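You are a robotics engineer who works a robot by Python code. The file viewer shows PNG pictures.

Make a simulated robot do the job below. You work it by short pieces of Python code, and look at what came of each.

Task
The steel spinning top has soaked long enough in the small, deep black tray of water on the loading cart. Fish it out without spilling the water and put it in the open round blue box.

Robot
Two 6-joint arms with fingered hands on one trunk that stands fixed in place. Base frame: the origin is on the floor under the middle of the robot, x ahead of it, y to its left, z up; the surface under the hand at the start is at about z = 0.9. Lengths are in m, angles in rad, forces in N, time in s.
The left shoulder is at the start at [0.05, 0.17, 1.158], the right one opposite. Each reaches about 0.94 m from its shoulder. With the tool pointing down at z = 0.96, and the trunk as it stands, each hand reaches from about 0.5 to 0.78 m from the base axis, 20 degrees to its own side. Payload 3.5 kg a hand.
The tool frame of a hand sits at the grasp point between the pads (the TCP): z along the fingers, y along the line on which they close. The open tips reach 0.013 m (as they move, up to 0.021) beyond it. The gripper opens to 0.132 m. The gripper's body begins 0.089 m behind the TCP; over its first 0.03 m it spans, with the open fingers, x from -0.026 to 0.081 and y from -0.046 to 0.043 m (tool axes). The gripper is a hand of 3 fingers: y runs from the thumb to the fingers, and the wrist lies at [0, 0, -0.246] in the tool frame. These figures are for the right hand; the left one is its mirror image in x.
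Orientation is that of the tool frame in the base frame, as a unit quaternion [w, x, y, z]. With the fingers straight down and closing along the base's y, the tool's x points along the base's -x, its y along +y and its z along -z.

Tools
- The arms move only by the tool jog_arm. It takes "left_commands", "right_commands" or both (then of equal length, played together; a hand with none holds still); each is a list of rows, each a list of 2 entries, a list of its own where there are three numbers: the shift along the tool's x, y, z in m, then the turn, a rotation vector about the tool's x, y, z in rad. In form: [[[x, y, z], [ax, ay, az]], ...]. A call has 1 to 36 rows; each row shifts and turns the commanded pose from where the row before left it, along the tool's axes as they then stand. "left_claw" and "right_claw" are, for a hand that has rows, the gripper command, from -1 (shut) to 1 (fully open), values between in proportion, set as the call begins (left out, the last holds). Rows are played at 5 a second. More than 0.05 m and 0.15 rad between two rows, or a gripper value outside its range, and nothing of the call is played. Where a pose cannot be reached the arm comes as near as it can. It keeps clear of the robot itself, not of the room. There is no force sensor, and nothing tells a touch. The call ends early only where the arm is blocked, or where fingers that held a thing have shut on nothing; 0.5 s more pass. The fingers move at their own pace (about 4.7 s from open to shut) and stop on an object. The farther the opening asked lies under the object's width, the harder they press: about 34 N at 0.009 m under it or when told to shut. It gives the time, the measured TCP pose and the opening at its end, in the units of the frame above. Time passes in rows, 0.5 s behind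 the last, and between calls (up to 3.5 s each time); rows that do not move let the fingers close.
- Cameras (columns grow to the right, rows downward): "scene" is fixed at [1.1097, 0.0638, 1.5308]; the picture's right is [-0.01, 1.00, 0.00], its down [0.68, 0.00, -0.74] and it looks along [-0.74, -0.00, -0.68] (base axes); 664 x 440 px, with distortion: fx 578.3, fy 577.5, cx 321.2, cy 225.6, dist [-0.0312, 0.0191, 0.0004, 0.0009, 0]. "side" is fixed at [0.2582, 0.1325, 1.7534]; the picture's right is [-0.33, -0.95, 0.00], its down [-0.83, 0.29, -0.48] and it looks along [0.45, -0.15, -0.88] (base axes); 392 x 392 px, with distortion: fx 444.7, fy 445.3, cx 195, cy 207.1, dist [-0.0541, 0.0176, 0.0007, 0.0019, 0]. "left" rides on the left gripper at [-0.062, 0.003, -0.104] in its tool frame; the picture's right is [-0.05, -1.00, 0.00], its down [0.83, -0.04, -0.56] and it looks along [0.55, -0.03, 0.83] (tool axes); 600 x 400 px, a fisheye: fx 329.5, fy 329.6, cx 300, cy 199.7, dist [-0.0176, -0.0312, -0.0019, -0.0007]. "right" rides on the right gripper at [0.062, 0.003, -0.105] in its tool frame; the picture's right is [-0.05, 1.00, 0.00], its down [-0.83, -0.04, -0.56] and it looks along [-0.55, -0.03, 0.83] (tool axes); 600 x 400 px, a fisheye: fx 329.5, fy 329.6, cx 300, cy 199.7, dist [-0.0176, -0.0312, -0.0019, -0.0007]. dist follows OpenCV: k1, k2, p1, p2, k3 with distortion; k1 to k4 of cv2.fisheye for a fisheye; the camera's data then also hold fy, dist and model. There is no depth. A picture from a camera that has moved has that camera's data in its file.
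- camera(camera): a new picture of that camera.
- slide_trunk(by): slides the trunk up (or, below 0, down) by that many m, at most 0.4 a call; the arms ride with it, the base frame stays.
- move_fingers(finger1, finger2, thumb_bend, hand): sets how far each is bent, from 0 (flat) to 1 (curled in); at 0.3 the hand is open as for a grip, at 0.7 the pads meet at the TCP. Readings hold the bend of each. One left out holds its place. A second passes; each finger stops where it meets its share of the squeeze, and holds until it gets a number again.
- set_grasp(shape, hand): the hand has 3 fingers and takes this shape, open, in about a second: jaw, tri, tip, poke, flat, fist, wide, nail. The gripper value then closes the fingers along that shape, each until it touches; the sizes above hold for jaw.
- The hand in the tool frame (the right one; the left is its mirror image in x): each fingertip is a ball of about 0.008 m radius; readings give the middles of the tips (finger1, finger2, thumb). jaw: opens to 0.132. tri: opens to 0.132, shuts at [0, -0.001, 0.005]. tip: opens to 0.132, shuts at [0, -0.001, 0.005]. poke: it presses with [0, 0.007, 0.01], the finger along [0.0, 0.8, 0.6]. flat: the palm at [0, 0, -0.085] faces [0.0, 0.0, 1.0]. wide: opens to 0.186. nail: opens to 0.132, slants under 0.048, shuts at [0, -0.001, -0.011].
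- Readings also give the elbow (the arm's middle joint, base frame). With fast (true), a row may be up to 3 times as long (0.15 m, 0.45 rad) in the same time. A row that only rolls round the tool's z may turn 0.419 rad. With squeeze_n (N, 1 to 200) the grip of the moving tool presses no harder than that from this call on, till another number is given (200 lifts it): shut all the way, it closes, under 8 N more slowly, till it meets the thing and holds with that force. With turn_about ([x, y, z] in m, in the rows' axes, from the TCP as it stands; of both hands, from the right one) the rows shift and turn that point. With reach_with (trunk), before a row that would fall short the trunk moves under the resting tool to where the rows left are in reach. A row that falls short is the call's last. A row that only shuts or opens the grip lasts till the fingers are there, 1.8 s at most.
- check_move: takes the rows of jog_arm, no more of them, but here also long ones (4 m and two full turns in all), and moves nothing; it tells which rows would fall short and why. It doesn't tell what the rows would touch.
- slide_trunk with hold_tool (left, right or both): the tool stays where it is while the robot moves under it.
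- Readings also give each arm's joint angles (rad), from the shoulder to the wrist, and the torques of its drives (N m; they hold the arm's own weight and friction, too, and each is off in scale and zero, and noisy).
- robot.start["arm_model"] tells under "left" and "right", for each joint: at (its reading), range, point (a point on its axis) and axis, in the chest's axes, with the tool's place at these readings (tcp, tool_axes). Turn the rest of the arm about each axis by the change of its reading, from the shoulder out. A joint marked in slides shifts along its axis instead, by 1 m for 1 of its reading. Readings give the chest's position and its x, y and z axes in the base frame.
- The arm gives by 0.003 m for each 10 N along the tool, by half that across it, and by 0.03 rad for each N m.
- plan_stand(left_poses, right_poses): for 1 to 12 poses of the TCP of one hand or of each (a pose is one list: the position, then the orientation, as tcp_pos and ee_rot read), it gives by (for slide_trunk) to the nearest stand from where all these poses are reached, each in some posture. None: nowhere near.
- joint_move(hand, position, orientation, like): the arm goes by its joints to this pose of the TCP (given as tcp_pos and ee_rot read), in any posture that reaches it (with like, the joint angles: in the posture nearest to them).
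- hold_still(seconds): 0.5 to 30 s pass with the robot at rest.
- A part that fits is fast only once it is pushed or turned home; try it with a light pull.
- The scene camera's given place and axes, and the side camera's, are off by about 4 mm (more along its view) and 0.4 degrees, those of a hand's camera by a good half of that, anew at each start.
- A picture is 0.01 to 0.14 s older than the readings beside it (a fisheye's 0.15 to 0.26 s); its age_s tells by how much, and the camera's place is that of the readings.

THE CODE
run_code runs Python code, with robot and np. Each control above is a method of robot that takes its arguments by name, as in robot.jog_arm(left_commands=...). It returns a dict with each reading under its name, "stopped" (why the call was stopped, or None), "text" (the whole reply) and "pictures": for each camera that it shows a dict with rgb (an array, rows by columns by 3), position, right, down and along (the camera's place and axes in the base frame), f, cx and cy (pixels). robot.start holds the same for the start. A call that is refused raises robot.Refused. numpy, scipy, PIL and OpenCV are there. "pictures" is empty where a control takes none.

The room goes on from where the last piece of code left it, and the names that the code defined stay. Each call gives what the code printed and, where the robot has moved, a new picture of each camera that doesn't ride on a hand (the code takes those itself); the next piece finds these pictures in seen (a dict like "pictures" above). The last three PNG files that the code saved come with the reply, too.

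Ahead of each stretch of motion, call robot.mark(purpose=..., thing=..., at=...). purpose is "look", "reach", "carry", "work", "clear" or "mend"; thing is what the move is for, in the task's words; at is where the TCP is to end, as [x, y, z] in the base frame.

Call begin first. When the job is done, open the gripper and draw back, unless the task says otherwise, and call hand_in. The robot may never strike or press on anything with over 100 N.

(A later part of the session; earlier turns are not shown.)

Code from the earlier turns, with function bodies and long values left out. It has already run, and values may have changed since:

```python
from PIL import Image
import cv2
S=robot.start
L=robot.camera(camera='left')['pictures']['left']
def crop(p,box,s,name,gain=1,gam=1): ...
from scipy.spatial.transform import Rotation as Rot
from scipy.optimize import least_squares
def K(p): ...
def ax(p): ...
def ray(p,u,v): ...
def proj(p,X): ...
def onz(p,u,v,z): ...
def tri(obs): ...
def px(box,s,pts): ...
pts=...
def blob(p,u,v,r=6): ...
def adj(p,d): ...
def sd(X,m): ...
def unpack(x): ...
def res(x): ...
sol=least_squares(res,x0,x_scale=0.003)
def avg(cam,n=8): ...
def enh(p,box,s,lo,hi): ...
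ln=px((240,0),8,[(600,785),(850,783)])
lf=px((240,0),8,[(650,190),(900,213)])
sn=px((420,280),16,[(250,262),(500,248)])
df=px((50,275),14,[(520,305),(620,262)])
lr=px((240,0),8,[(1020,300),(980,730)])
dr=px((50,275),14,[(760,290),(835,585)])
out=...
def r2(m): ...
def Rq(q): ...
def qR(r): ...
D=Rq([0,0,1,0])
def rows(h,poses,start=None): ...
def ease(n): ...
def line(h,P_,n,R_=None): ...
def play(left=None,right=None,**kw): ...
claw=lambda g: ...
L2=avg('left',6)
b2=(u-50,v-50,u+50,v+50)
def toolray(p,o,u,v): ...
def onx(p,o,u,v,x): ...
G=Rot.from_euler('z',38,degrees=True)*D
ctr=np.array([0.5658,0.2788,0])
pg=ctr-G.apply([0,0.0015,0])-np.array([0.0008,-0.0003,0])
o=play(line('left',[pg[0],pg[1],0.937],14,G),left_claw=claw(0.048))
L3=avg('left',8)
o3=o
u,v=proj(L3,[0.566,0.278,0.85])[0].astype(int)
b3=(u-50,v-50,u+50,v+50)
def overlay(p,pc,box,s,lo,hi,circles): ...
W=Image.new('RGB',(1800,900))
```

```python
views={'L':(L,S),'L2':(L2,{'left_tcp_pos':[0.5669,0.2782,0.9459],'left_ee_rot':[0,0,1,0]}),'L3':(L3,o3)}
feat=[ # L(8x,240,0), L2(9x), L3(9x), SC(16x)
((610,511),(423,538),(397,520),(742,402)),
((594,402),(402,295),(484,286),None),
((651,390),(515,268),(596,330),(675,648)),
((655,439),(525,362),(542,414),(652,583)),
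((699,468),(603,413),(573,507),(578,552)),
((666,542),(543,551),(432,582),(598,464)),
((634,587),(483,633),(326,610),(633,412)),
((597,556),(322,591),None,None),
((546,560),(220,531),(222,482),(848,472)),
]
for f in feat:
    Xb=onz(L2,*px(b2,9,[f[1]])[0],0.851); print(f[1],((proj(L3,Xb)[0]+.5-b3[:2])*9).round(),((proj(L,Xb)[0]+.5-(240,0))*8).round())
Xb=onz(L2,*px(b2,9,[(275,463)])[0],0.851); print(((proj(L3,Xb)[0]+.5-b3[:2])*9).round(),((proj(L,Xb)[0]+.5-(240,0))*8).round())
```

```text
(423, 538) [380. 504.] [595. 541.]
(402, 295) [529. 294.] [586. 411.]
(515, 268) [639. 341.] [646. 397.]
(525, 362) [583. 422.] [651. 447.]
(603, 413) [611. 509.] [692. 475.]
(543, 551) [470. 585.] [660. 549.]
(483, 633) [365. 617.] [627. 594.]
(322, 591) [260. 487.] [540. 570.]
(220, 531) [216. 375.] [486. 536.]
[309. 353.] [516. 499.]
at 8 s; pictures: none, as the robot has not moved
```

```python
feat[7]=((546,560),(322,591),(222,482),None); feat[8]=(None,(220,531),None,(848,472)); feat.append((None,(275,463),(270,355),(820,515)))
def camL(p,o,m,dp):
    r=Rq(o['left_ee_rot']); return adj(p,np.r_[r.apply(m[:3])+dp,r.apply(m[3:])])
tipobs=[('L3',[-.012,.032,.005],(425,286)),('L3',[.012,.032,.005],(434,391)),('L3',[0,-.033,.004],(765,354)),('L2',[-.012,.0377,.005],(395,286)),('L2',[.012,.0377,.005],(405,390)),('L2',[0,-.039,.004],(792,356))]
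n0=len(sol.x)
def res3(x):
    m=x[n0:n0+6]; dp=x[n0+6:n0+15].reshape(3,3); F=x[n0+15:].reshape(-1,3)
    V={k:camL(*views[k],m,dp[i]) for i,k in enumerate(views)}
    y=x[:n0].copy(); y[:6]=np.r_[D.apply(m[:3])+dp[0],D.apply(m[3:])]
    r=list(res(y))+list(x[:6]*100)+list(dp.ravel()/0.0008); Cc=unpack(y)[0]
    for f,Xf in zip(feat,F):
        for c,ob,bo,s in zip((V['L'],V['L2'],V['L3'],Cc['SC']),f,((240,0),b2,b3,(420,280)),(8,9,9,16)):
            if ob: r+=list((proj(c,Xf)[0]-px(bo,s,[ob])[0])/0.4)
    for k,t,uv in tipobs:
        oo=views[k][1]; Xt=np.array(oo['left_tcp_pos'])+dp[list(views).index(k)]+Rq(oo['left_ee_rot']).apply(t)
        r+=list((proj(V[k],Xt)[0]-px((0,0),2,[uv])[0])/2.0)
    return np.array(r)
x1=np.r_[sol.x,np.zeros(15),np.concatenate([onz(L2,*px(b2,9,[f[1]])[0],0.851) for f in feat])]
s3=least_squares(res3,x1,x_scale=0.003)
print(s3.cost,len(s3.fun)); mL=s3.x[n0:n0+6]; print(mL,'\n',s3.x[n0+6:n0+15].reshape(3,3),'\n',s3.x[n0+15:].reshape(-1,3)); print(unpack(s3.x[:n0])[2:]); print(s3.fun[-12:])
```

```text
58.11474852910491 280
[ 0.0016 -0.0021  0.0014 -0.0003  0.0026  0.0014] 
 [[-0.0001  0.001  -0.0002]
 [ 0.0004  0.0003 -0.0001]
 [ 0.0003 -0.0013  0.0003]] 
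 [[0.5653 0.2787 0.8691]
 [0.5764 0.2809 0.8493]
 [0.579  0.2733 0.85  ]
 [0.5724 0.2723 0.8511]
 [0.5689 0.2665 0.8512]
 [0.5584 0.27   0.8511]
 [0.5519 0.274  0.8509]
 [0.5549 0.2856 0.8516]
 [0.5589 0.2929 0.8512]
 [0.5641 0.289  0.8517]]
(array([0.5652, 0.2787, 0.882 , 0.0578, 0.0652, 0.0172, 0.0108]), array([0.5642, 0.2787, 0.9107, 0.0637, 0.0695, 0.0189, 0.0074]), array([ 0.6803, -0.1133,  0.9507,  0.0532]), np.float64(0.8980030822782259))
[-0.1168  0.9219  0.0774  1.4879 -0.7927  2.235  -0.0116 -2.6268  0.4484
 -1.4219  0.5735 -0.8711]
at 8 s; pictures: none, as the robot has not moved
```

```python
pg=np.array([0.5658,0.2781,0.850])
robot.mark(purpose='reach',thing='steel spinning top',at=pg.tolist())
path=line('left',pg,16,G)
print(robot.check_move(left_commands=rows('left',path))['text'])
o=play(path); o4=o
L4=avg('left',6); crop(L4,(0,0,600,400),2,'a.png',1,0.7)
b4=(190,95,410,235)
L4c=camL(L4,o4,mL,np.zeros(3))
overlay(L4,L4c,b4,7,20,130,[(.5653,.2787,.846,.018,(255,0,0)),(.5653,.2787,.869,.004,(0,255,0))]).save('b.png')
crop(avg('scene',3),(400,190,560,350),6,'c.png',1.1,0.55)
```

```text
every row is in reach
left fingertips at the last pose, as now bent (base frame): [[0.556, 0.311, 0.846], [0.537, 0.296, 0.846], [0.587, 0.252, 0.847]]
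stopped None
time: 11.5
left_tcp_pos: [0.5664, 0.2789, 0.8522]
left_ee_rot: [0.0, -0.326, 0.945, 0.0]
left_finger_gap: 0.0483
left_shape: tip
left_bend: [0.55, 0.56, 0.55]
left_fingertips: [[-0.0116, 0.0317, 0.0048], [0.0123, 0.0323, 0.0052], [0.0006, -0.0333, 0.0038]]
left_joint angles: [0.206, 1.459, 0.0, 0.11, 0.0, -1.461, 2.03]
left_joint torques: [-0.53, 12.03, -0.26, -2.58, 0.16, 0.19, 0.06]
left_elbow: [0.473, 0.2558, 1.1117]
left joints allow a turn about the tool's z of: [4.887, -0.873]
trunk travel left (down, up): [-0.643, 0.067]
chest position: [-0.0003, 0.0007, 1.1567]
chest axes: [[1.0, 0.0, 0.0], [0.0, 1.0, -0.0001], [0.0, 0.0001, 1.0]]
at 12 s; pictures: scene, side, a.png, b.png, c.png
```

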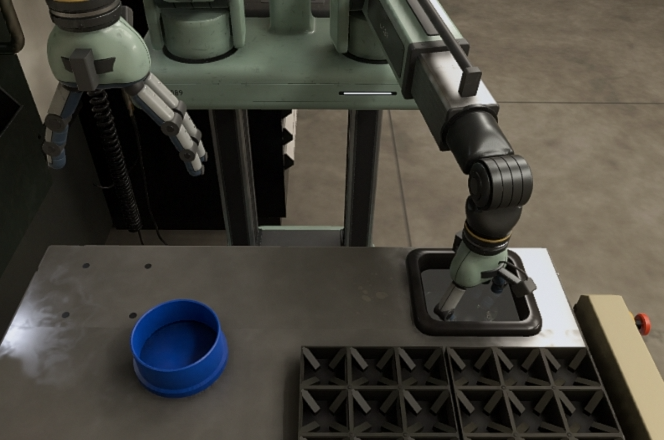

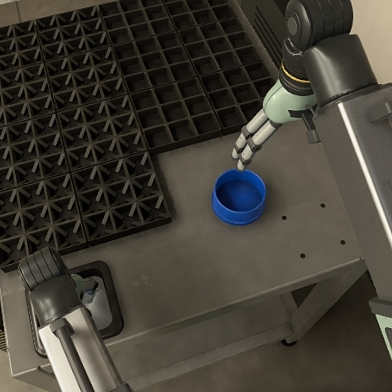

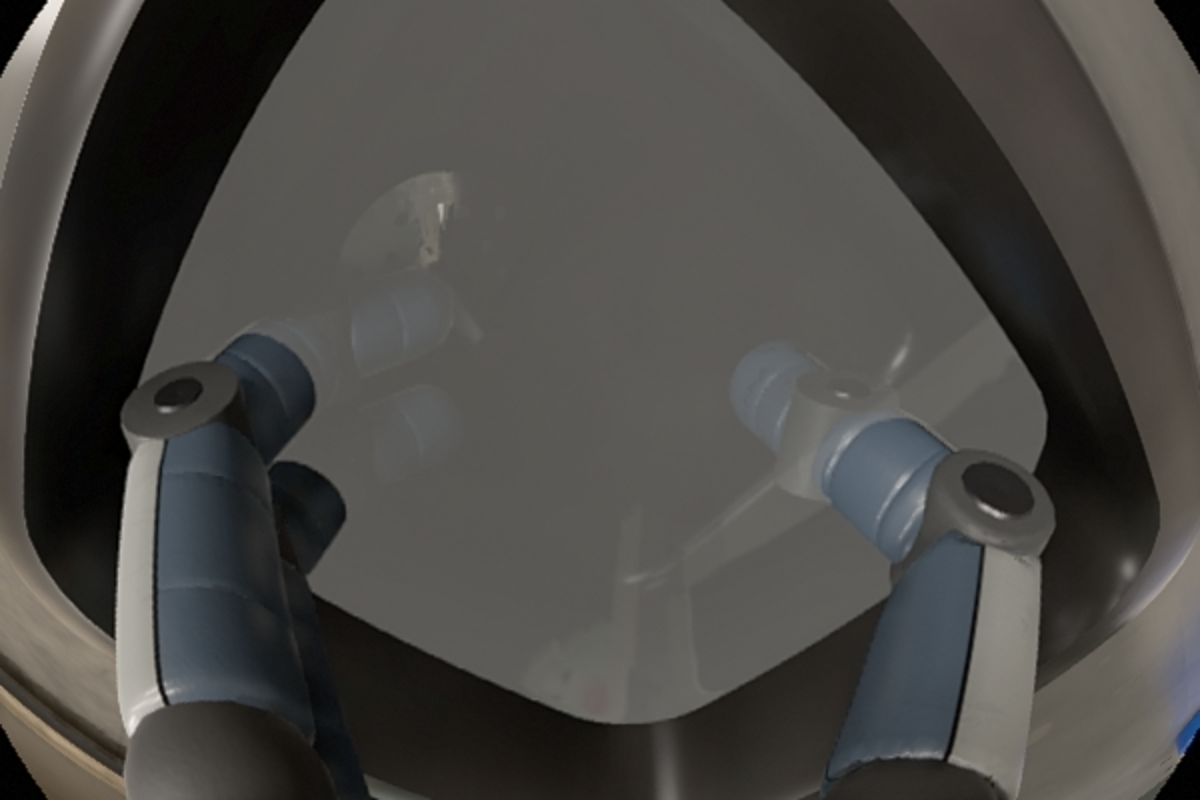

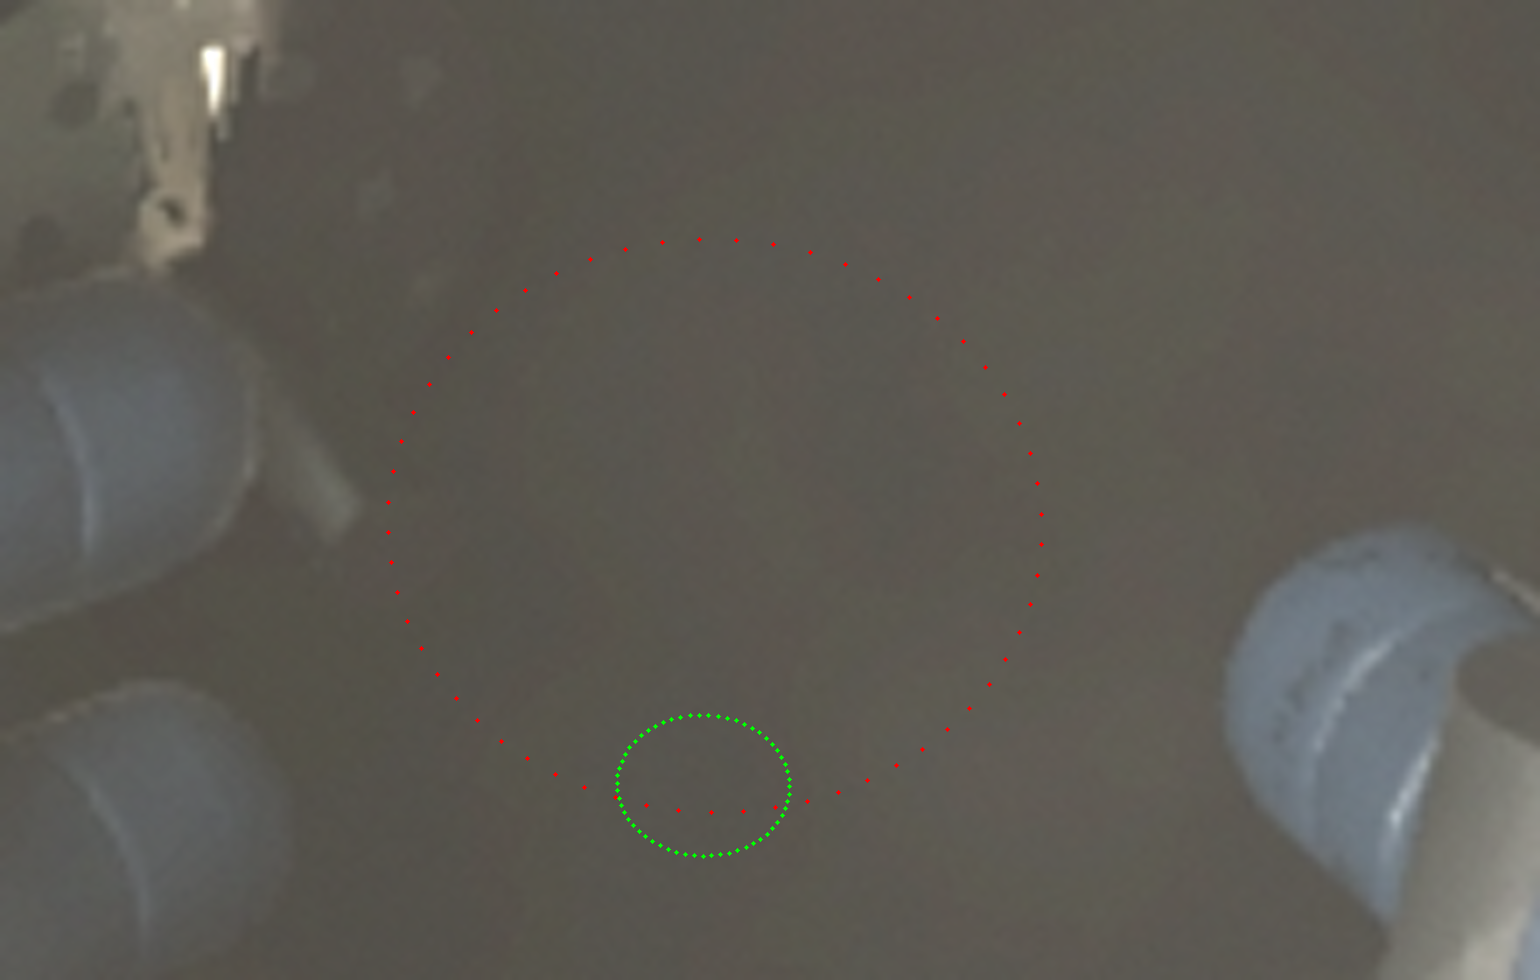

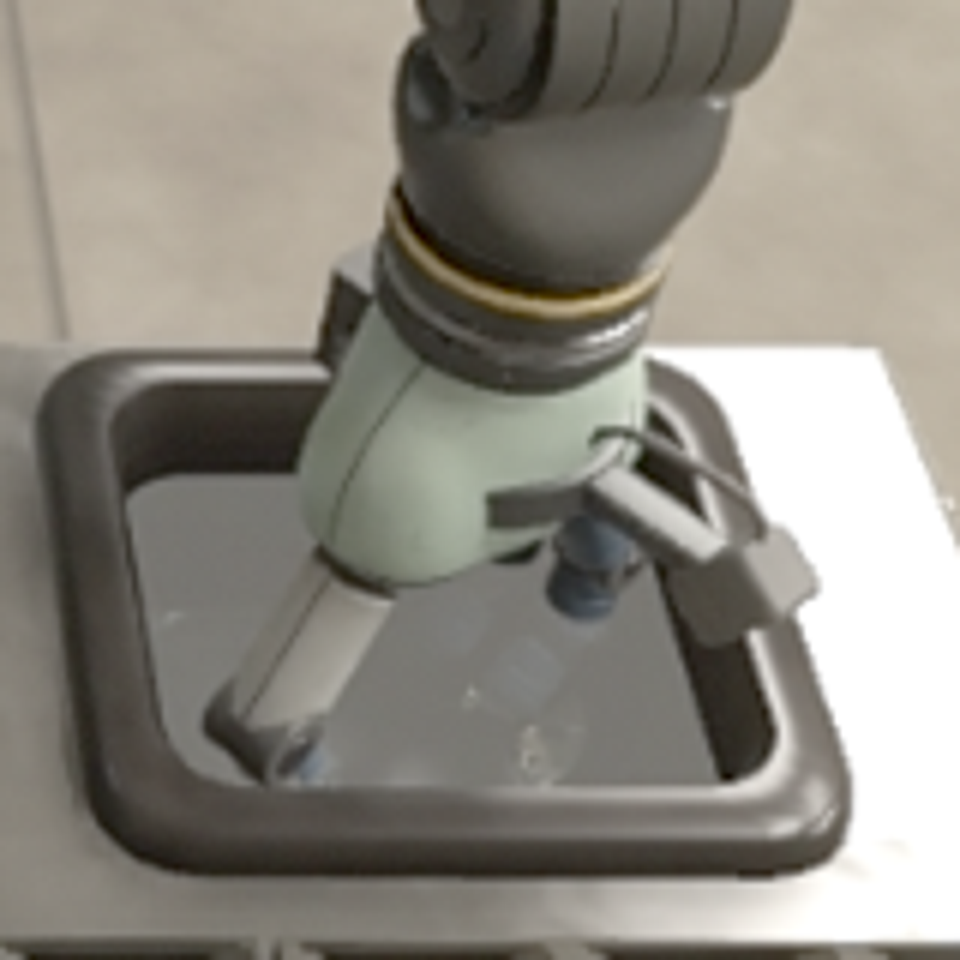

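```python
L5=avg('left',12); SC5=avg('scene',12); SD5=avg('side',12); R5=avg('right',12)
print(L5['position'],L4['position'])
enh(L5,(140,60,320,240),6,42,85).save('a.png')
W=Image.new('RGB',(1800,900)); W.paste(enh(SC5,(455,275,515,335),15,40,85),(0,0)); W.paste(enh(SD5,(45,270,120,345),12,30,130),(900,0)); W.save('b.png')
enh(R5,(540,10,600,100),10,20,130).save('c.png')
print(robot.camera(camera='left')['text'])
```

```text
[0.6138 0.3193 0.9578] [0.6138 0.3193 0.9578]
taken
at 12 s; pictures: a.png, b.png, c.png
```

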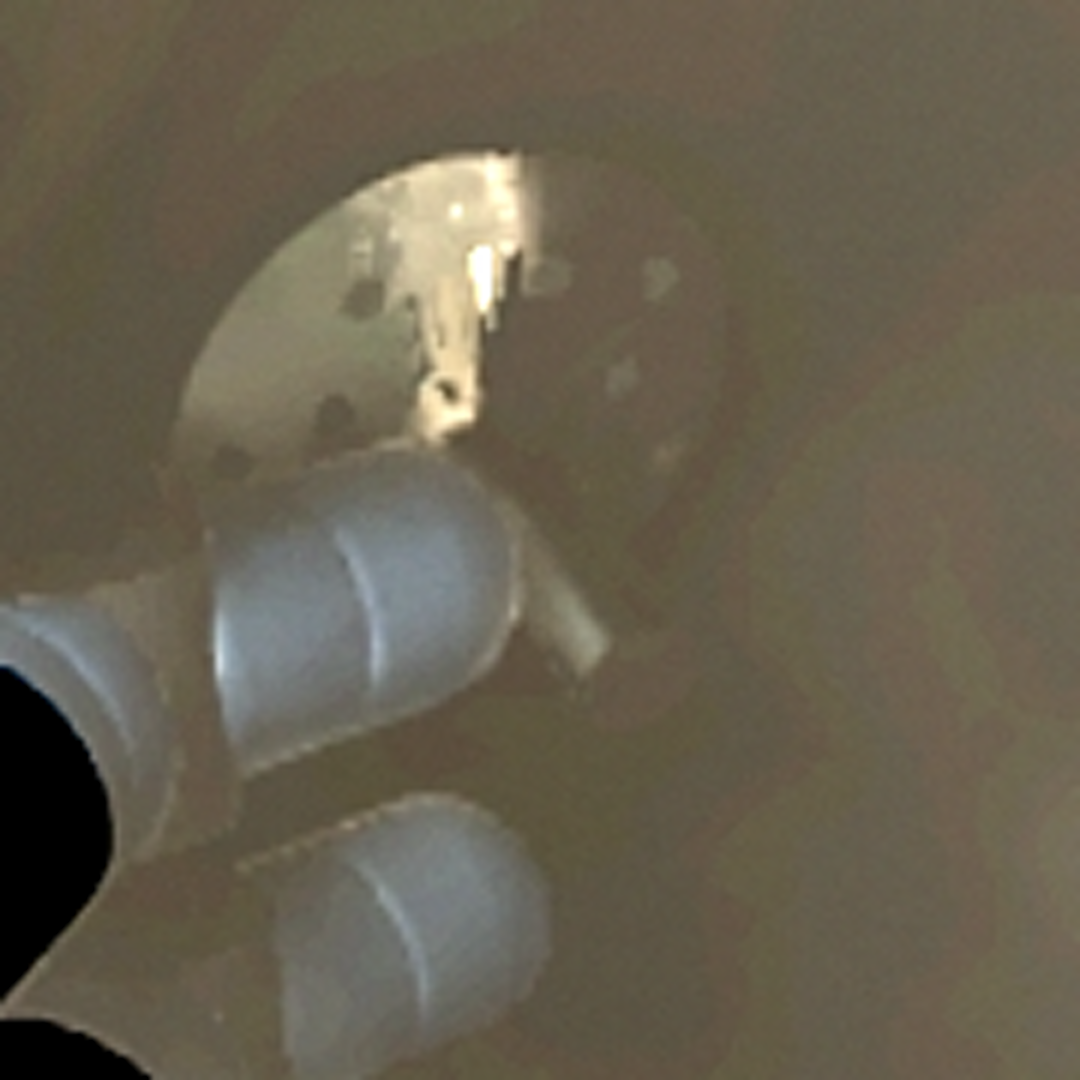

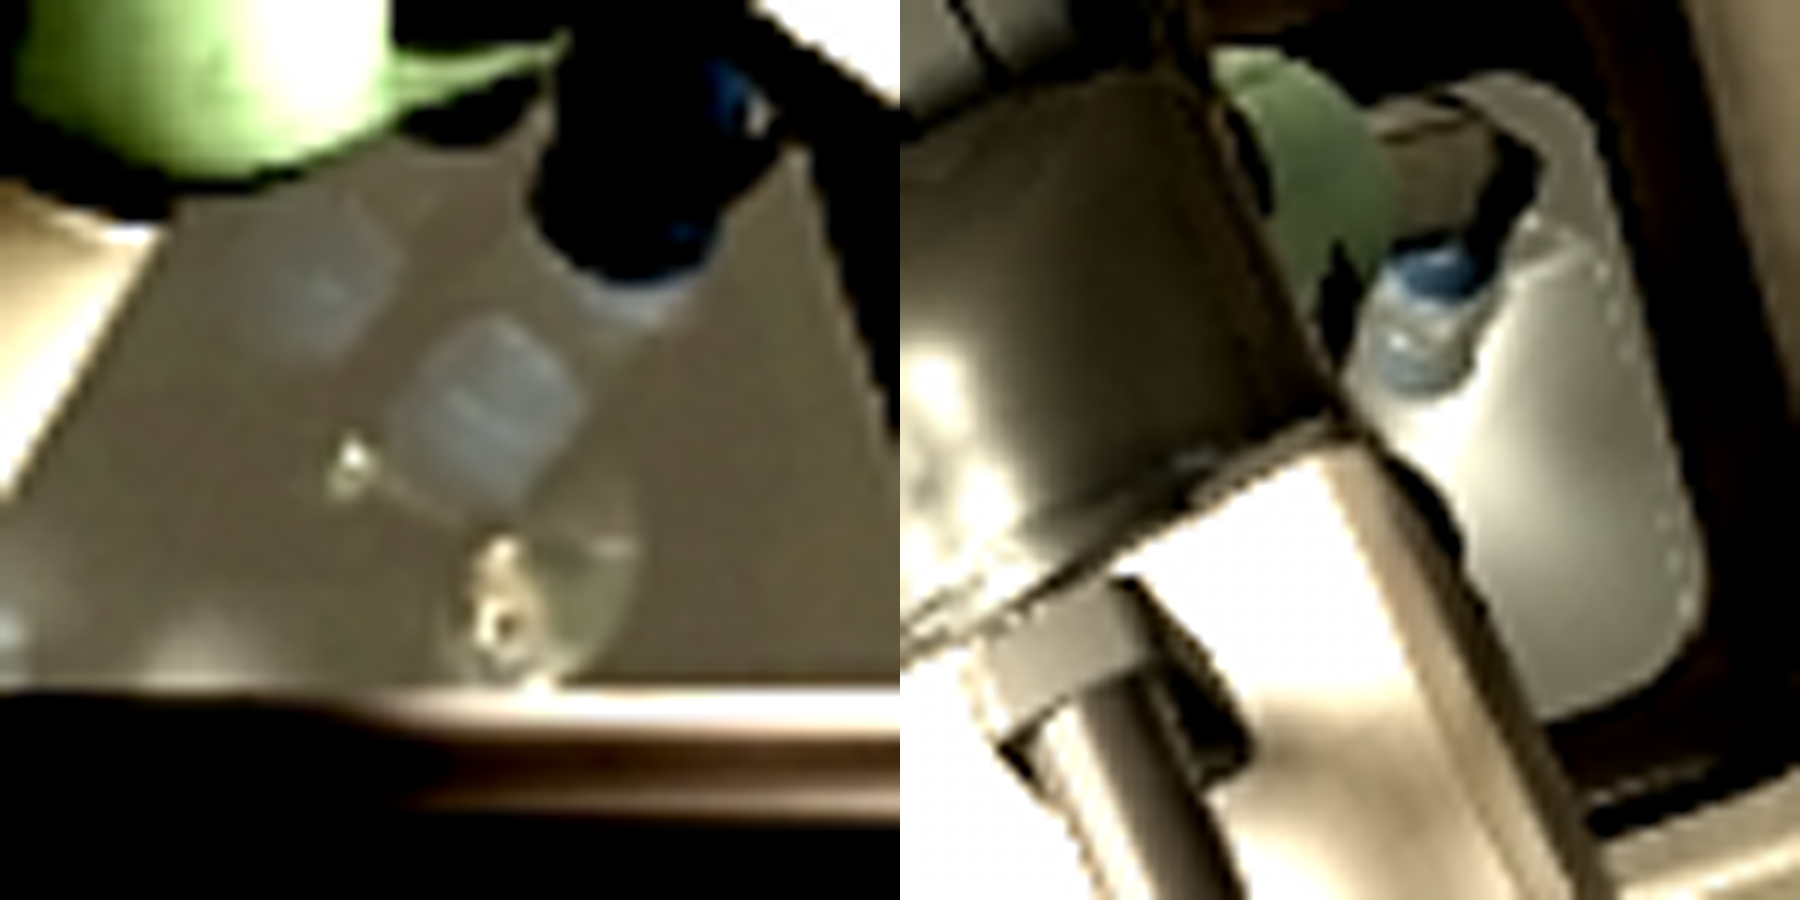

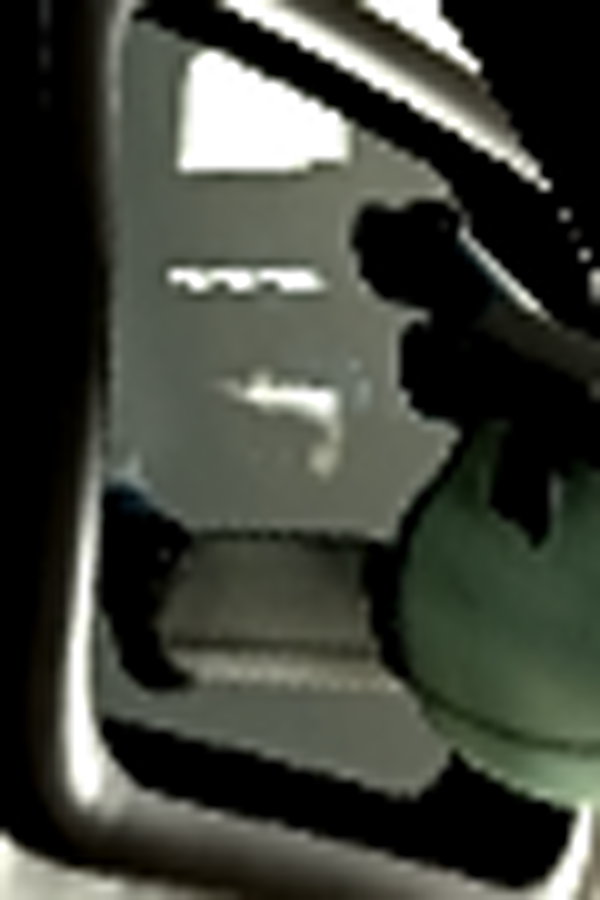

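```python
NW=1.333
def projr(p,X,zw):
    X=np.atleast_2d(np.array(X,float)); c=p['position']; h=c[2]-zw; d=np.maximum(zw-X[:,2],0)
    v=X[:,:2]-c[:2]; rr=np.linalg.norm(v,axis=1); lo=np.zeros_like(rr); hi=rr.copy()
    for _ in range(50):
        a=(lo+hi)/2; s=a/np.hypot(a,h)/NW; f=a+d*s/np.sqrt(1-s*s)-rr; hi=np.where(f>0,a,hi); lo=np.where(f>0,lo,a)
    Y=np.c_[c[:2]+v*(a/rr)[:,None],np.full(len(X),zw)]; Y=np.where((d>0)[:,None],Y,X)
    return proj(p,Y)
def rayr(p,u,v,zw):
    d=ray(p,u,v); a=onz(p,u,v,zw); t=d[:2]/NW; return a,np.r_[t,-np.sqrt(1-t@t)]
def onzr(p,u,v,z,zw): a,d=rayr(p,u,v,zw); return a+d*(z-a[2])/d[2]
def trir(obs,zw):
    A=np.zeros((3,3));b=np.zeros(3)
    for p,u,v in obs:
        a,d=rayr(p,u,v,zw);M=np.eye(3)-np.outer(d,d);A+=M;b+=M@a
    X=np.linalg.solve(A,b); return X.round(4),[(projr(p,X,zw)[0]-[u,v]).round(1) for p,u,v in obs]
def tool2base(o,t): return np.array(o['left_tcp_pos'])+Rq(o['left_ee_rot']).apply(t)
for t,ob in (([-.012,.032,.005],(412-425,310-286)),([.012,.032,.005],(422-434,422-391)),([0,-.033,.004],(773-765,385-354))):
    Xt=tool2base(o4,t); print(2*(projr(L4c,Xt,0.885)-proj(L4c,Xt)),ob)
# bundle again with refraction
def resr(x):
    C,X,w,rm,bx,zt=unpack(x); r=res(x); r[24:32]=np.concatenate([(projr(C[c],X[0],w[2])[0]-uv)/0.5 for c,uv in pts['stem'].items()]); return r
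def res4(x):
    m=x[n0:n0+6]; dp=x[n0+6:n0+15].reshape(3,3); F=x[n0+15:].reshape(-1,3)
    V={k:camL(*views[k],m,dp[i]) for i,k in enumerate(views)}
    y=x[:n0].copy(); y[:6]=np.r_[D.apply(m[:3])+dp[0],D.apply(m[3:])]
    r=list(resr(y))+list(x[:6]*100)+list(dp.ravel()/0.0008); Cc,_,w_=unpack(y)[:3]
    for j,(c,bo,s) in enumerate(zip((V['L'],V['L2'],V['L3'],Cc['SC']),((240,0),b2,b3,(420,280)),(8,9,9,16))):
        uv=projr(c,F,w_[2])
        for f,q in zip(feat,uv):
            if f[j]: r+=list((q-px(bo,s,[f[j]])[0])/0.4)
    for k,t,uv in tipobs:
        oo=views[k][1]; Xt=np.array(oo['left_tcp_pos'])+dp[list(views).index(k)]+Rq(oo['left_ee_rot']).apply(t)
        r+=list((proj(V[k],Xt)[0]-px((0,0),2,[uv])[0])/2.0)
    return np.array(r)
s4=least_squares(res4,s3.x,x_scale=0.003)
print(s4.cost,len(s4.fun)); mL=s4.x[n0:n0+6]; dps=s4.x[n0+6:n0+15].reshape(3,3); F0=s4.x[n0+15:].reshape(-1,3); print(mL,'\n',dps,'\n',F0); C,_,w,rm,bx,zt=unpack(s4.x[:n0]); print(w,rm,bx,zt)
C['L']=camL(L,S,mL,dps[0])
for z in (0.80,0.805,0.81,0.815,0.82,0.825):
    f=lambda c,l,i:np.round([onzr(C[c],*uv,z,w[2])[i] for uv in l],4)
    print(z,f('L',ln,0),f('SC',sn,0),'|',f('L',lf,0),f('SD',df,0),'|',f('L',lr,1),f('SD',dr,1))
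```

```text
[[-16.1286  27.0438]] (-13, 24)
[[-14.5914  37.603 ]] (-12, 31)
[[13.1153 33.3593]] (8, 31)
54.602447271372846 280
[ 0.0015 -0.0021  0.0013 -0.0001  0.0023  0.0011] 
 [[-0.0003  0.001  -0.0001]
 [ 0.0006  0.0001 -0.0001]
 [ 0.0003 -0.001   0.0002]] 
 [[0.5649 0.2785 0.8615]
 [0.5759 0.2806 0.8332]
 [0.5785 0.273  0.8338]
 [0.5718 0.2719 0.8352]
 [0.5683 0.266  0.8353]
 [0.5576 0.2696 0.8349]
 [0.551  0.2736 0.8342]
 [0.5541 0.2854 0.8359]
 [0.5578 0.2929 0.8336]
 [0.5633 0.2889 0.8355]]
[0.5652 0.2785 0.8829 0.0577 0.0649 0.0169 0.0103] [0.5642 0.2784 0.9117 0.0636 0.0694 0.0188 0.007 ] [ 0.68   -0.1131  0.9518  0.0531] 0.8993564156414842
0.8 [0.5153 0.5184] [0.514  0.5122] | [0.6048 0.6047] [0.6056 0.6074] | [0.2203 0.2194] [0.223  0.2231]
0.805 [0.5164 0.5194] [0.5168 0.515 ] | [0.605  0.6049] [0.6043 0.606 ] | [0.2211 0.2202] [0.2226 0.2227]
0.81 [0.5174 0.5204] [0.5195 0.5177] | [0.6051 0.605 ] [0.6029 0.6047] | [0.2218 0.2209] [0.2223 0.2224]
0.815 [0.5185 0.5214] [0.5223 0.5205] | [0.6053 0.6052] [0.6016 0.6033] | [0.2226 0.2217] [0.2219 0.222 ]
0.82 [0.5195 0.5224] [0.525  0.5232] | [0.6055 0.6054] [0.6002 0.6019] | [0.2233 0.2224] [0.2216 0.2216]
0.825 [0.5206 0.5234] [0.5278 0.526 ] | [0.6057 0.6056] [0.5989 0.6006] | [0.2241 0.2232] [0.2212 0.2213]
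at 12 s; pictures: none, as the robot has not moved
```

```python
zw=w[2]
V={k:camL(*views[k],mL,dps[i]) for i,k in enumerate(views)}
A0=dict(C); A0.update(V)
out2=dict(out); out2['L2']=px(b2,9,[(185,390),(240,255),(330,207),(435,200),(560,230),(688,435),(600,630),(435,690),(330,660),(225,560)])
out2['L3']=px(b3,9,[(150,400),(160,290),(240,195),(380,145),(470,170),(200,560),(290,635)])
for z in (0.824,0.826,0.828,0.830,0.832):
    print(z)
    for c,l in out2.items(): print('  ',c,np.round([1000*np.linalg.norm(onzr(A0[c],*uv,z,zw)[:2]-F0[0,:2]) for uv in l],1))
L5c=camL(L5,o4,mL,np.zeros(3))
b5=(140,60,320,240)
bub={1:(548,275),2:(660,277),3:(622,378),4:(665,455),0:(635,680)}
ol=px(b5,6,[(175,450),(205,340),(290,238),(390,175),(500,152),(620,165),(700,225),(728,330),(690,460)])
org=np.array([F0[0,0],F0[0,1],0.829])
def res5(x,full=False):
    r_=Rot.from_rotvec(x[3:6]); T=lambda Y:r_.apply(Y-org)+x[:3]; r=[]
    for k,uv in bub.items(): r+=list((projr(L5c,T(F0[k]),zw)[0]-px(b5,6,[uv])[0])/(3 if k==0 else 1))
    n=r_.apply([0,0,1])
    for uv in ol:
        a,d=rayr(L5c,*uv,zw); Y=a+d*((x[:3]-a)@n)/(d@n); r.append((np.linalg.norm(Y-x[:3])-0.0182)/0.0005)
    for uv in px((455,275),15,[(640,545),(620,630),(570,675)]):
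        a,d=rayr(C['SC'],*uv,zw); Y=a+d*((x[:3]-a)@n)/(d@n); r.append((np.linalg.norm(Y-x[:3])-0.0182)/0.001)
    return np.array(r)
s5=least_squares(res5,[.565,.31,.825,.5,0,0],x_scale=[.001]*3+[.05]*3)
r5=Rot.from_rotvec(s5.x[3:]); n5=r5.apply([0,0,1]); print(s5.x,s5.fun.round(1),n5,np.degrees(np.arccos(n5[2])))
F5=r5.apply(F0-org)+s5.x[:3]; print(F5[0],'tip',s5.x[:3]-0.019*n5, 'f1',tool2base(o4,[-.012,.032,.005]))
def drawtop(p,pc,box,s,lo,hi,c,n,extra=None,zw_=None):
    im=np.array(enh(p,box,s,lo,hi)).copy(); e1=np.cross(n,[1,0,0.]); e1/=np.linalg.norm(e1); e2=np.cross(n,e1); t=np.linspace(0,2*np.pi,40)[:,None]
    sets=[(c+0.0182*(np.cos(t)*e1+np.sin(t)*e2),(255,0,0)),(c+0.0325*n+0.004*(np.cos(t)*e1+np.sin(t)*e2),(0,255,0)),(c+np.linspace(-.019,.0325,12)[:,None]*n,(0,255,255))]
    if extra is not None: sets.append((extra,(255,0,255)))
    for Y,col in sets:
        for a,b in (projr(pc,Y,zw_ or zw)+.5-box[:2])*s: cv2.circle(im,(int(a),int(b)),2,col,-1)
    return Image.fromarray(im)
drawtop(L5,L5c,b5,6,45,70,s5.x[:3],n5,F5).save('a.png')
drawtop(SC5,C['SC'],(455,275,515,335),15,40,85,s5.x[:3],n5,F5).save('b.png')
```

```text
0.824
   L [19.5 19.6 18.  19.9 20.6 20.9 21.  19.5 19.1]
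   SC [18.  17.1 15.3 19.8 22.1 18.2]
   SD [19.9 19.1 19.5 19.4 18.9 19.2 19.6 20.2 17.7 18.9]
   L2 [17.7 18.2 17.4 16.5 17.3 19.4 21.2 21.6 20.4 18.6]
   L3 [17.9 18.6 18.4 18.1 16.9 19.4 20.3]
0.826
   L [19.5 19.7 18.2 19.7 20.3 20.6 20.7 19.3 19. ]
   SC [18.2 17.7 16.3 19.4 21.2 18.1]
   SD [19.5 19.  19.7 19.9 19.4 19.6 19.7 19.9 17.2 18.4]
   L2 [17.6 18.4 17.7 16.9 17.5 19.2 20.7 21.  19.9 18.2]
   L3 [17.8 18.7 18.6 18.5 17.2 18.9 19.7]
0.828
   L [19.5 19.8 18.4 19.5 20.  20.3 20.3 19.1 18.9]
   SC [18.4 18.5 17.3 19.  20.4 18.1]
   SD [19.1 18.9 20.  20.4 19.9 19.9 19.8 19.7 16.6 17.8]
   L2 [17.5 18.6 17.9 17.2 17.8 19.1 20.3 20.4 19.3 17.8]
   L3 [17.6 18.7 18.8 18.8 17.6 18.5 19.1]
0.83
   L [19.5 20.  18.5 19.3 19.7 19.9 20.  18.9 18.8]
   SC [18.7 19.2 18.3 18.7 19.6 18.2]
   SD [18.7 18.8 20.2 20.9 20.4 20.2 19.9 19.4 16.1 17.3]
   L2 [17.5 18.7 18.2 17.5 18.  19.  19.8 19.8 18.8 17.4]
   L3 [17.5 18.8 19.1 19.1 17.9 18.  18.6]
0.832
   L [19.5 20.1 18.7 19.2 19.4 19.6 19.7 18.7 18.7]
   SC [19.  20.  19.3 18.4 18.8 18.3]
   SD [18.3 18.7 20.5 21.3 20.9 20.6 20.  19.2 15.5 16.7]
   L2 [17.4 18.9 18.5 17.8 18.3 18.8 19.3 19.3 18.2 17. ]
   L3 [17.4 18.9 19.3 19.4 18.2 17.6 18. ]
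[ 0.5603  0.3123  0.8253  0.5748 -0.0031  0.1254] [-1.8  0.3  0.4  1.   1.1  1.2  1.6  0.   0.4  1.1  1.5  0.1 -1.3 -1.3
 -1.5  0.1  1.   0.7  0.9  1.4  0.5 -0.9] [ 0.0321 -0.5424  0.8395] 32.91145354898796
[0.5614 0.2946 0.8526] tip [0.5597 0.3226 0.8094] f1 [0.5561 0.3115 0.8472]
at 12 s; pictures: a.png, b.png
```

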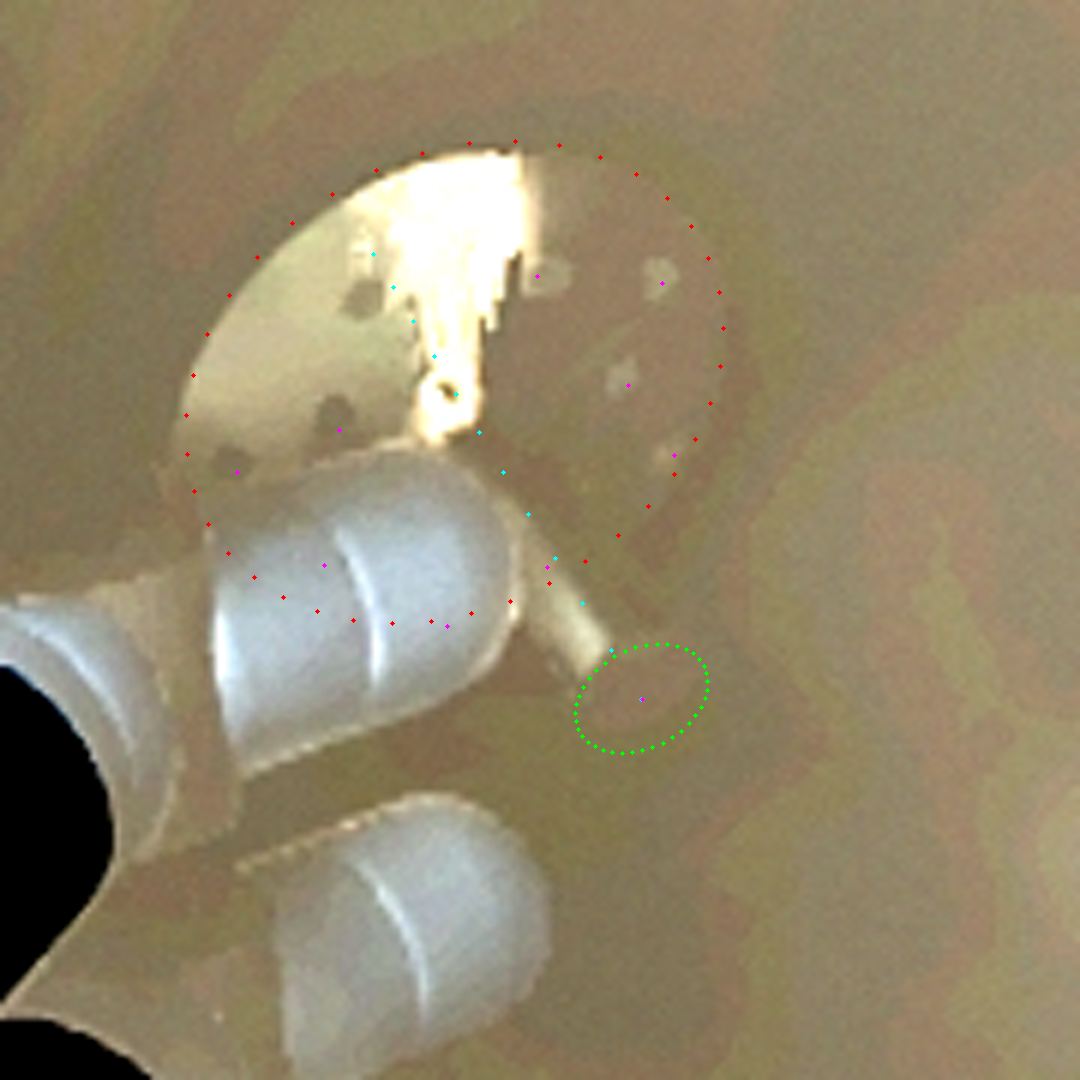

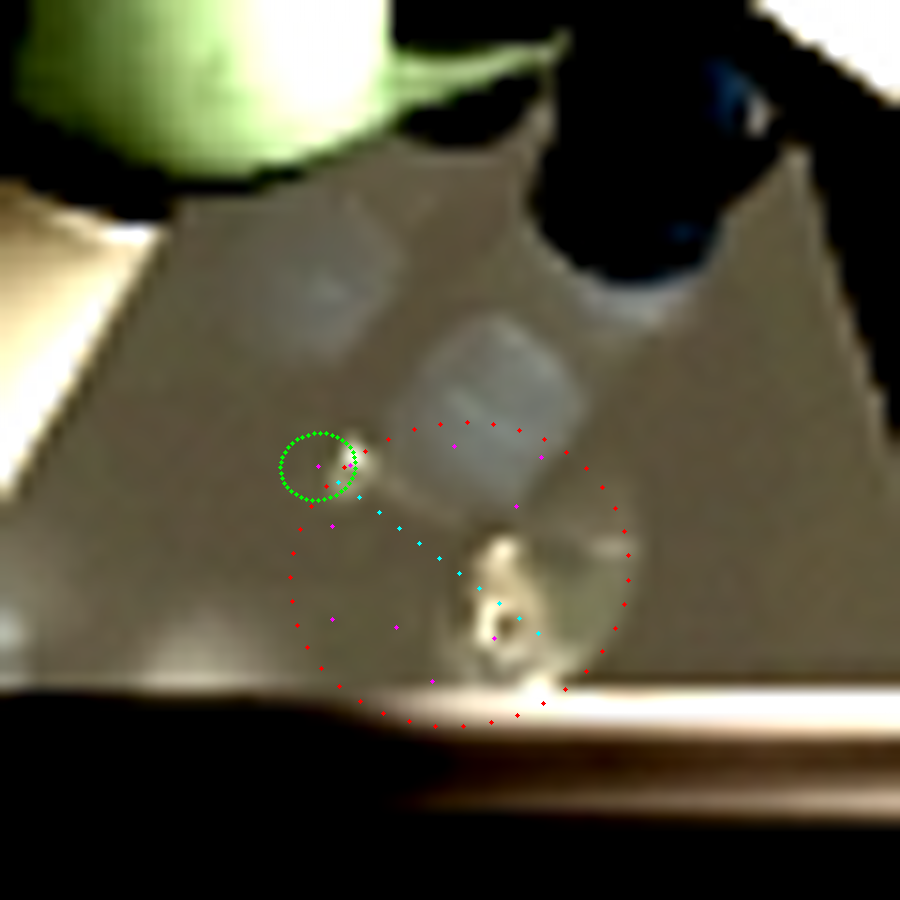

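```python
robot.mark(purpose='mend',thing='steel spinning top',at=[0.5658,0.2781,0.882])
o=play(line('left',[0.5658,0.2781,0.882],9,G)); o6=o
L6=avg('left',10); crop(L6,(0,0,600,400),2,'a.png',1,0.7)
enh(L6,(150,30,330,210),6,42,85).save('b.png')
SC6=avg('scene',10); enh(SC6,(445,275,515,335),15,35,100).save('c.png')
```

```text
stopped None
time: 13.7
left_tcp_pos: [0.5659, 0.2785, 0.8824]
left_ee_rot: [-0.001, -0.326, 0.945, -0.001]
left_finger_gap: 0.0484
left_shape: tip
left_bend: [0.55, 0.56, 0.55]
left_fingertips: [[-0.0116, 0.0317, 0.0048], [0.0123, 0.0323, 0.0052], [0.0006, -0.0333, 0.0038]]
left_joint angles: [0.208, 1.517, 0.0, 0.108, 0.002, -1.518, 2.028]
left_joint torques: [-0.39, 15.46, -0.24, -2.55, 0.01, -0.18, 0.07]
left_elbow: [0.4679, 0.2591, 1.1336]
left joints allow a turn about the tool's z of: [4.887, -0.873]
trunk travel left (down, up): [-0.643, 0.067]
chest position: [-0.0, 0.0008, 1.1566]
chest axes: [[1.0, 0.0, -0.0002], [0.0, 1.0, -0.0002], [0.0002, 0.0002, 1.0]]
at 14 s; pictures: scene, side, a.png, b.png, c.png
```

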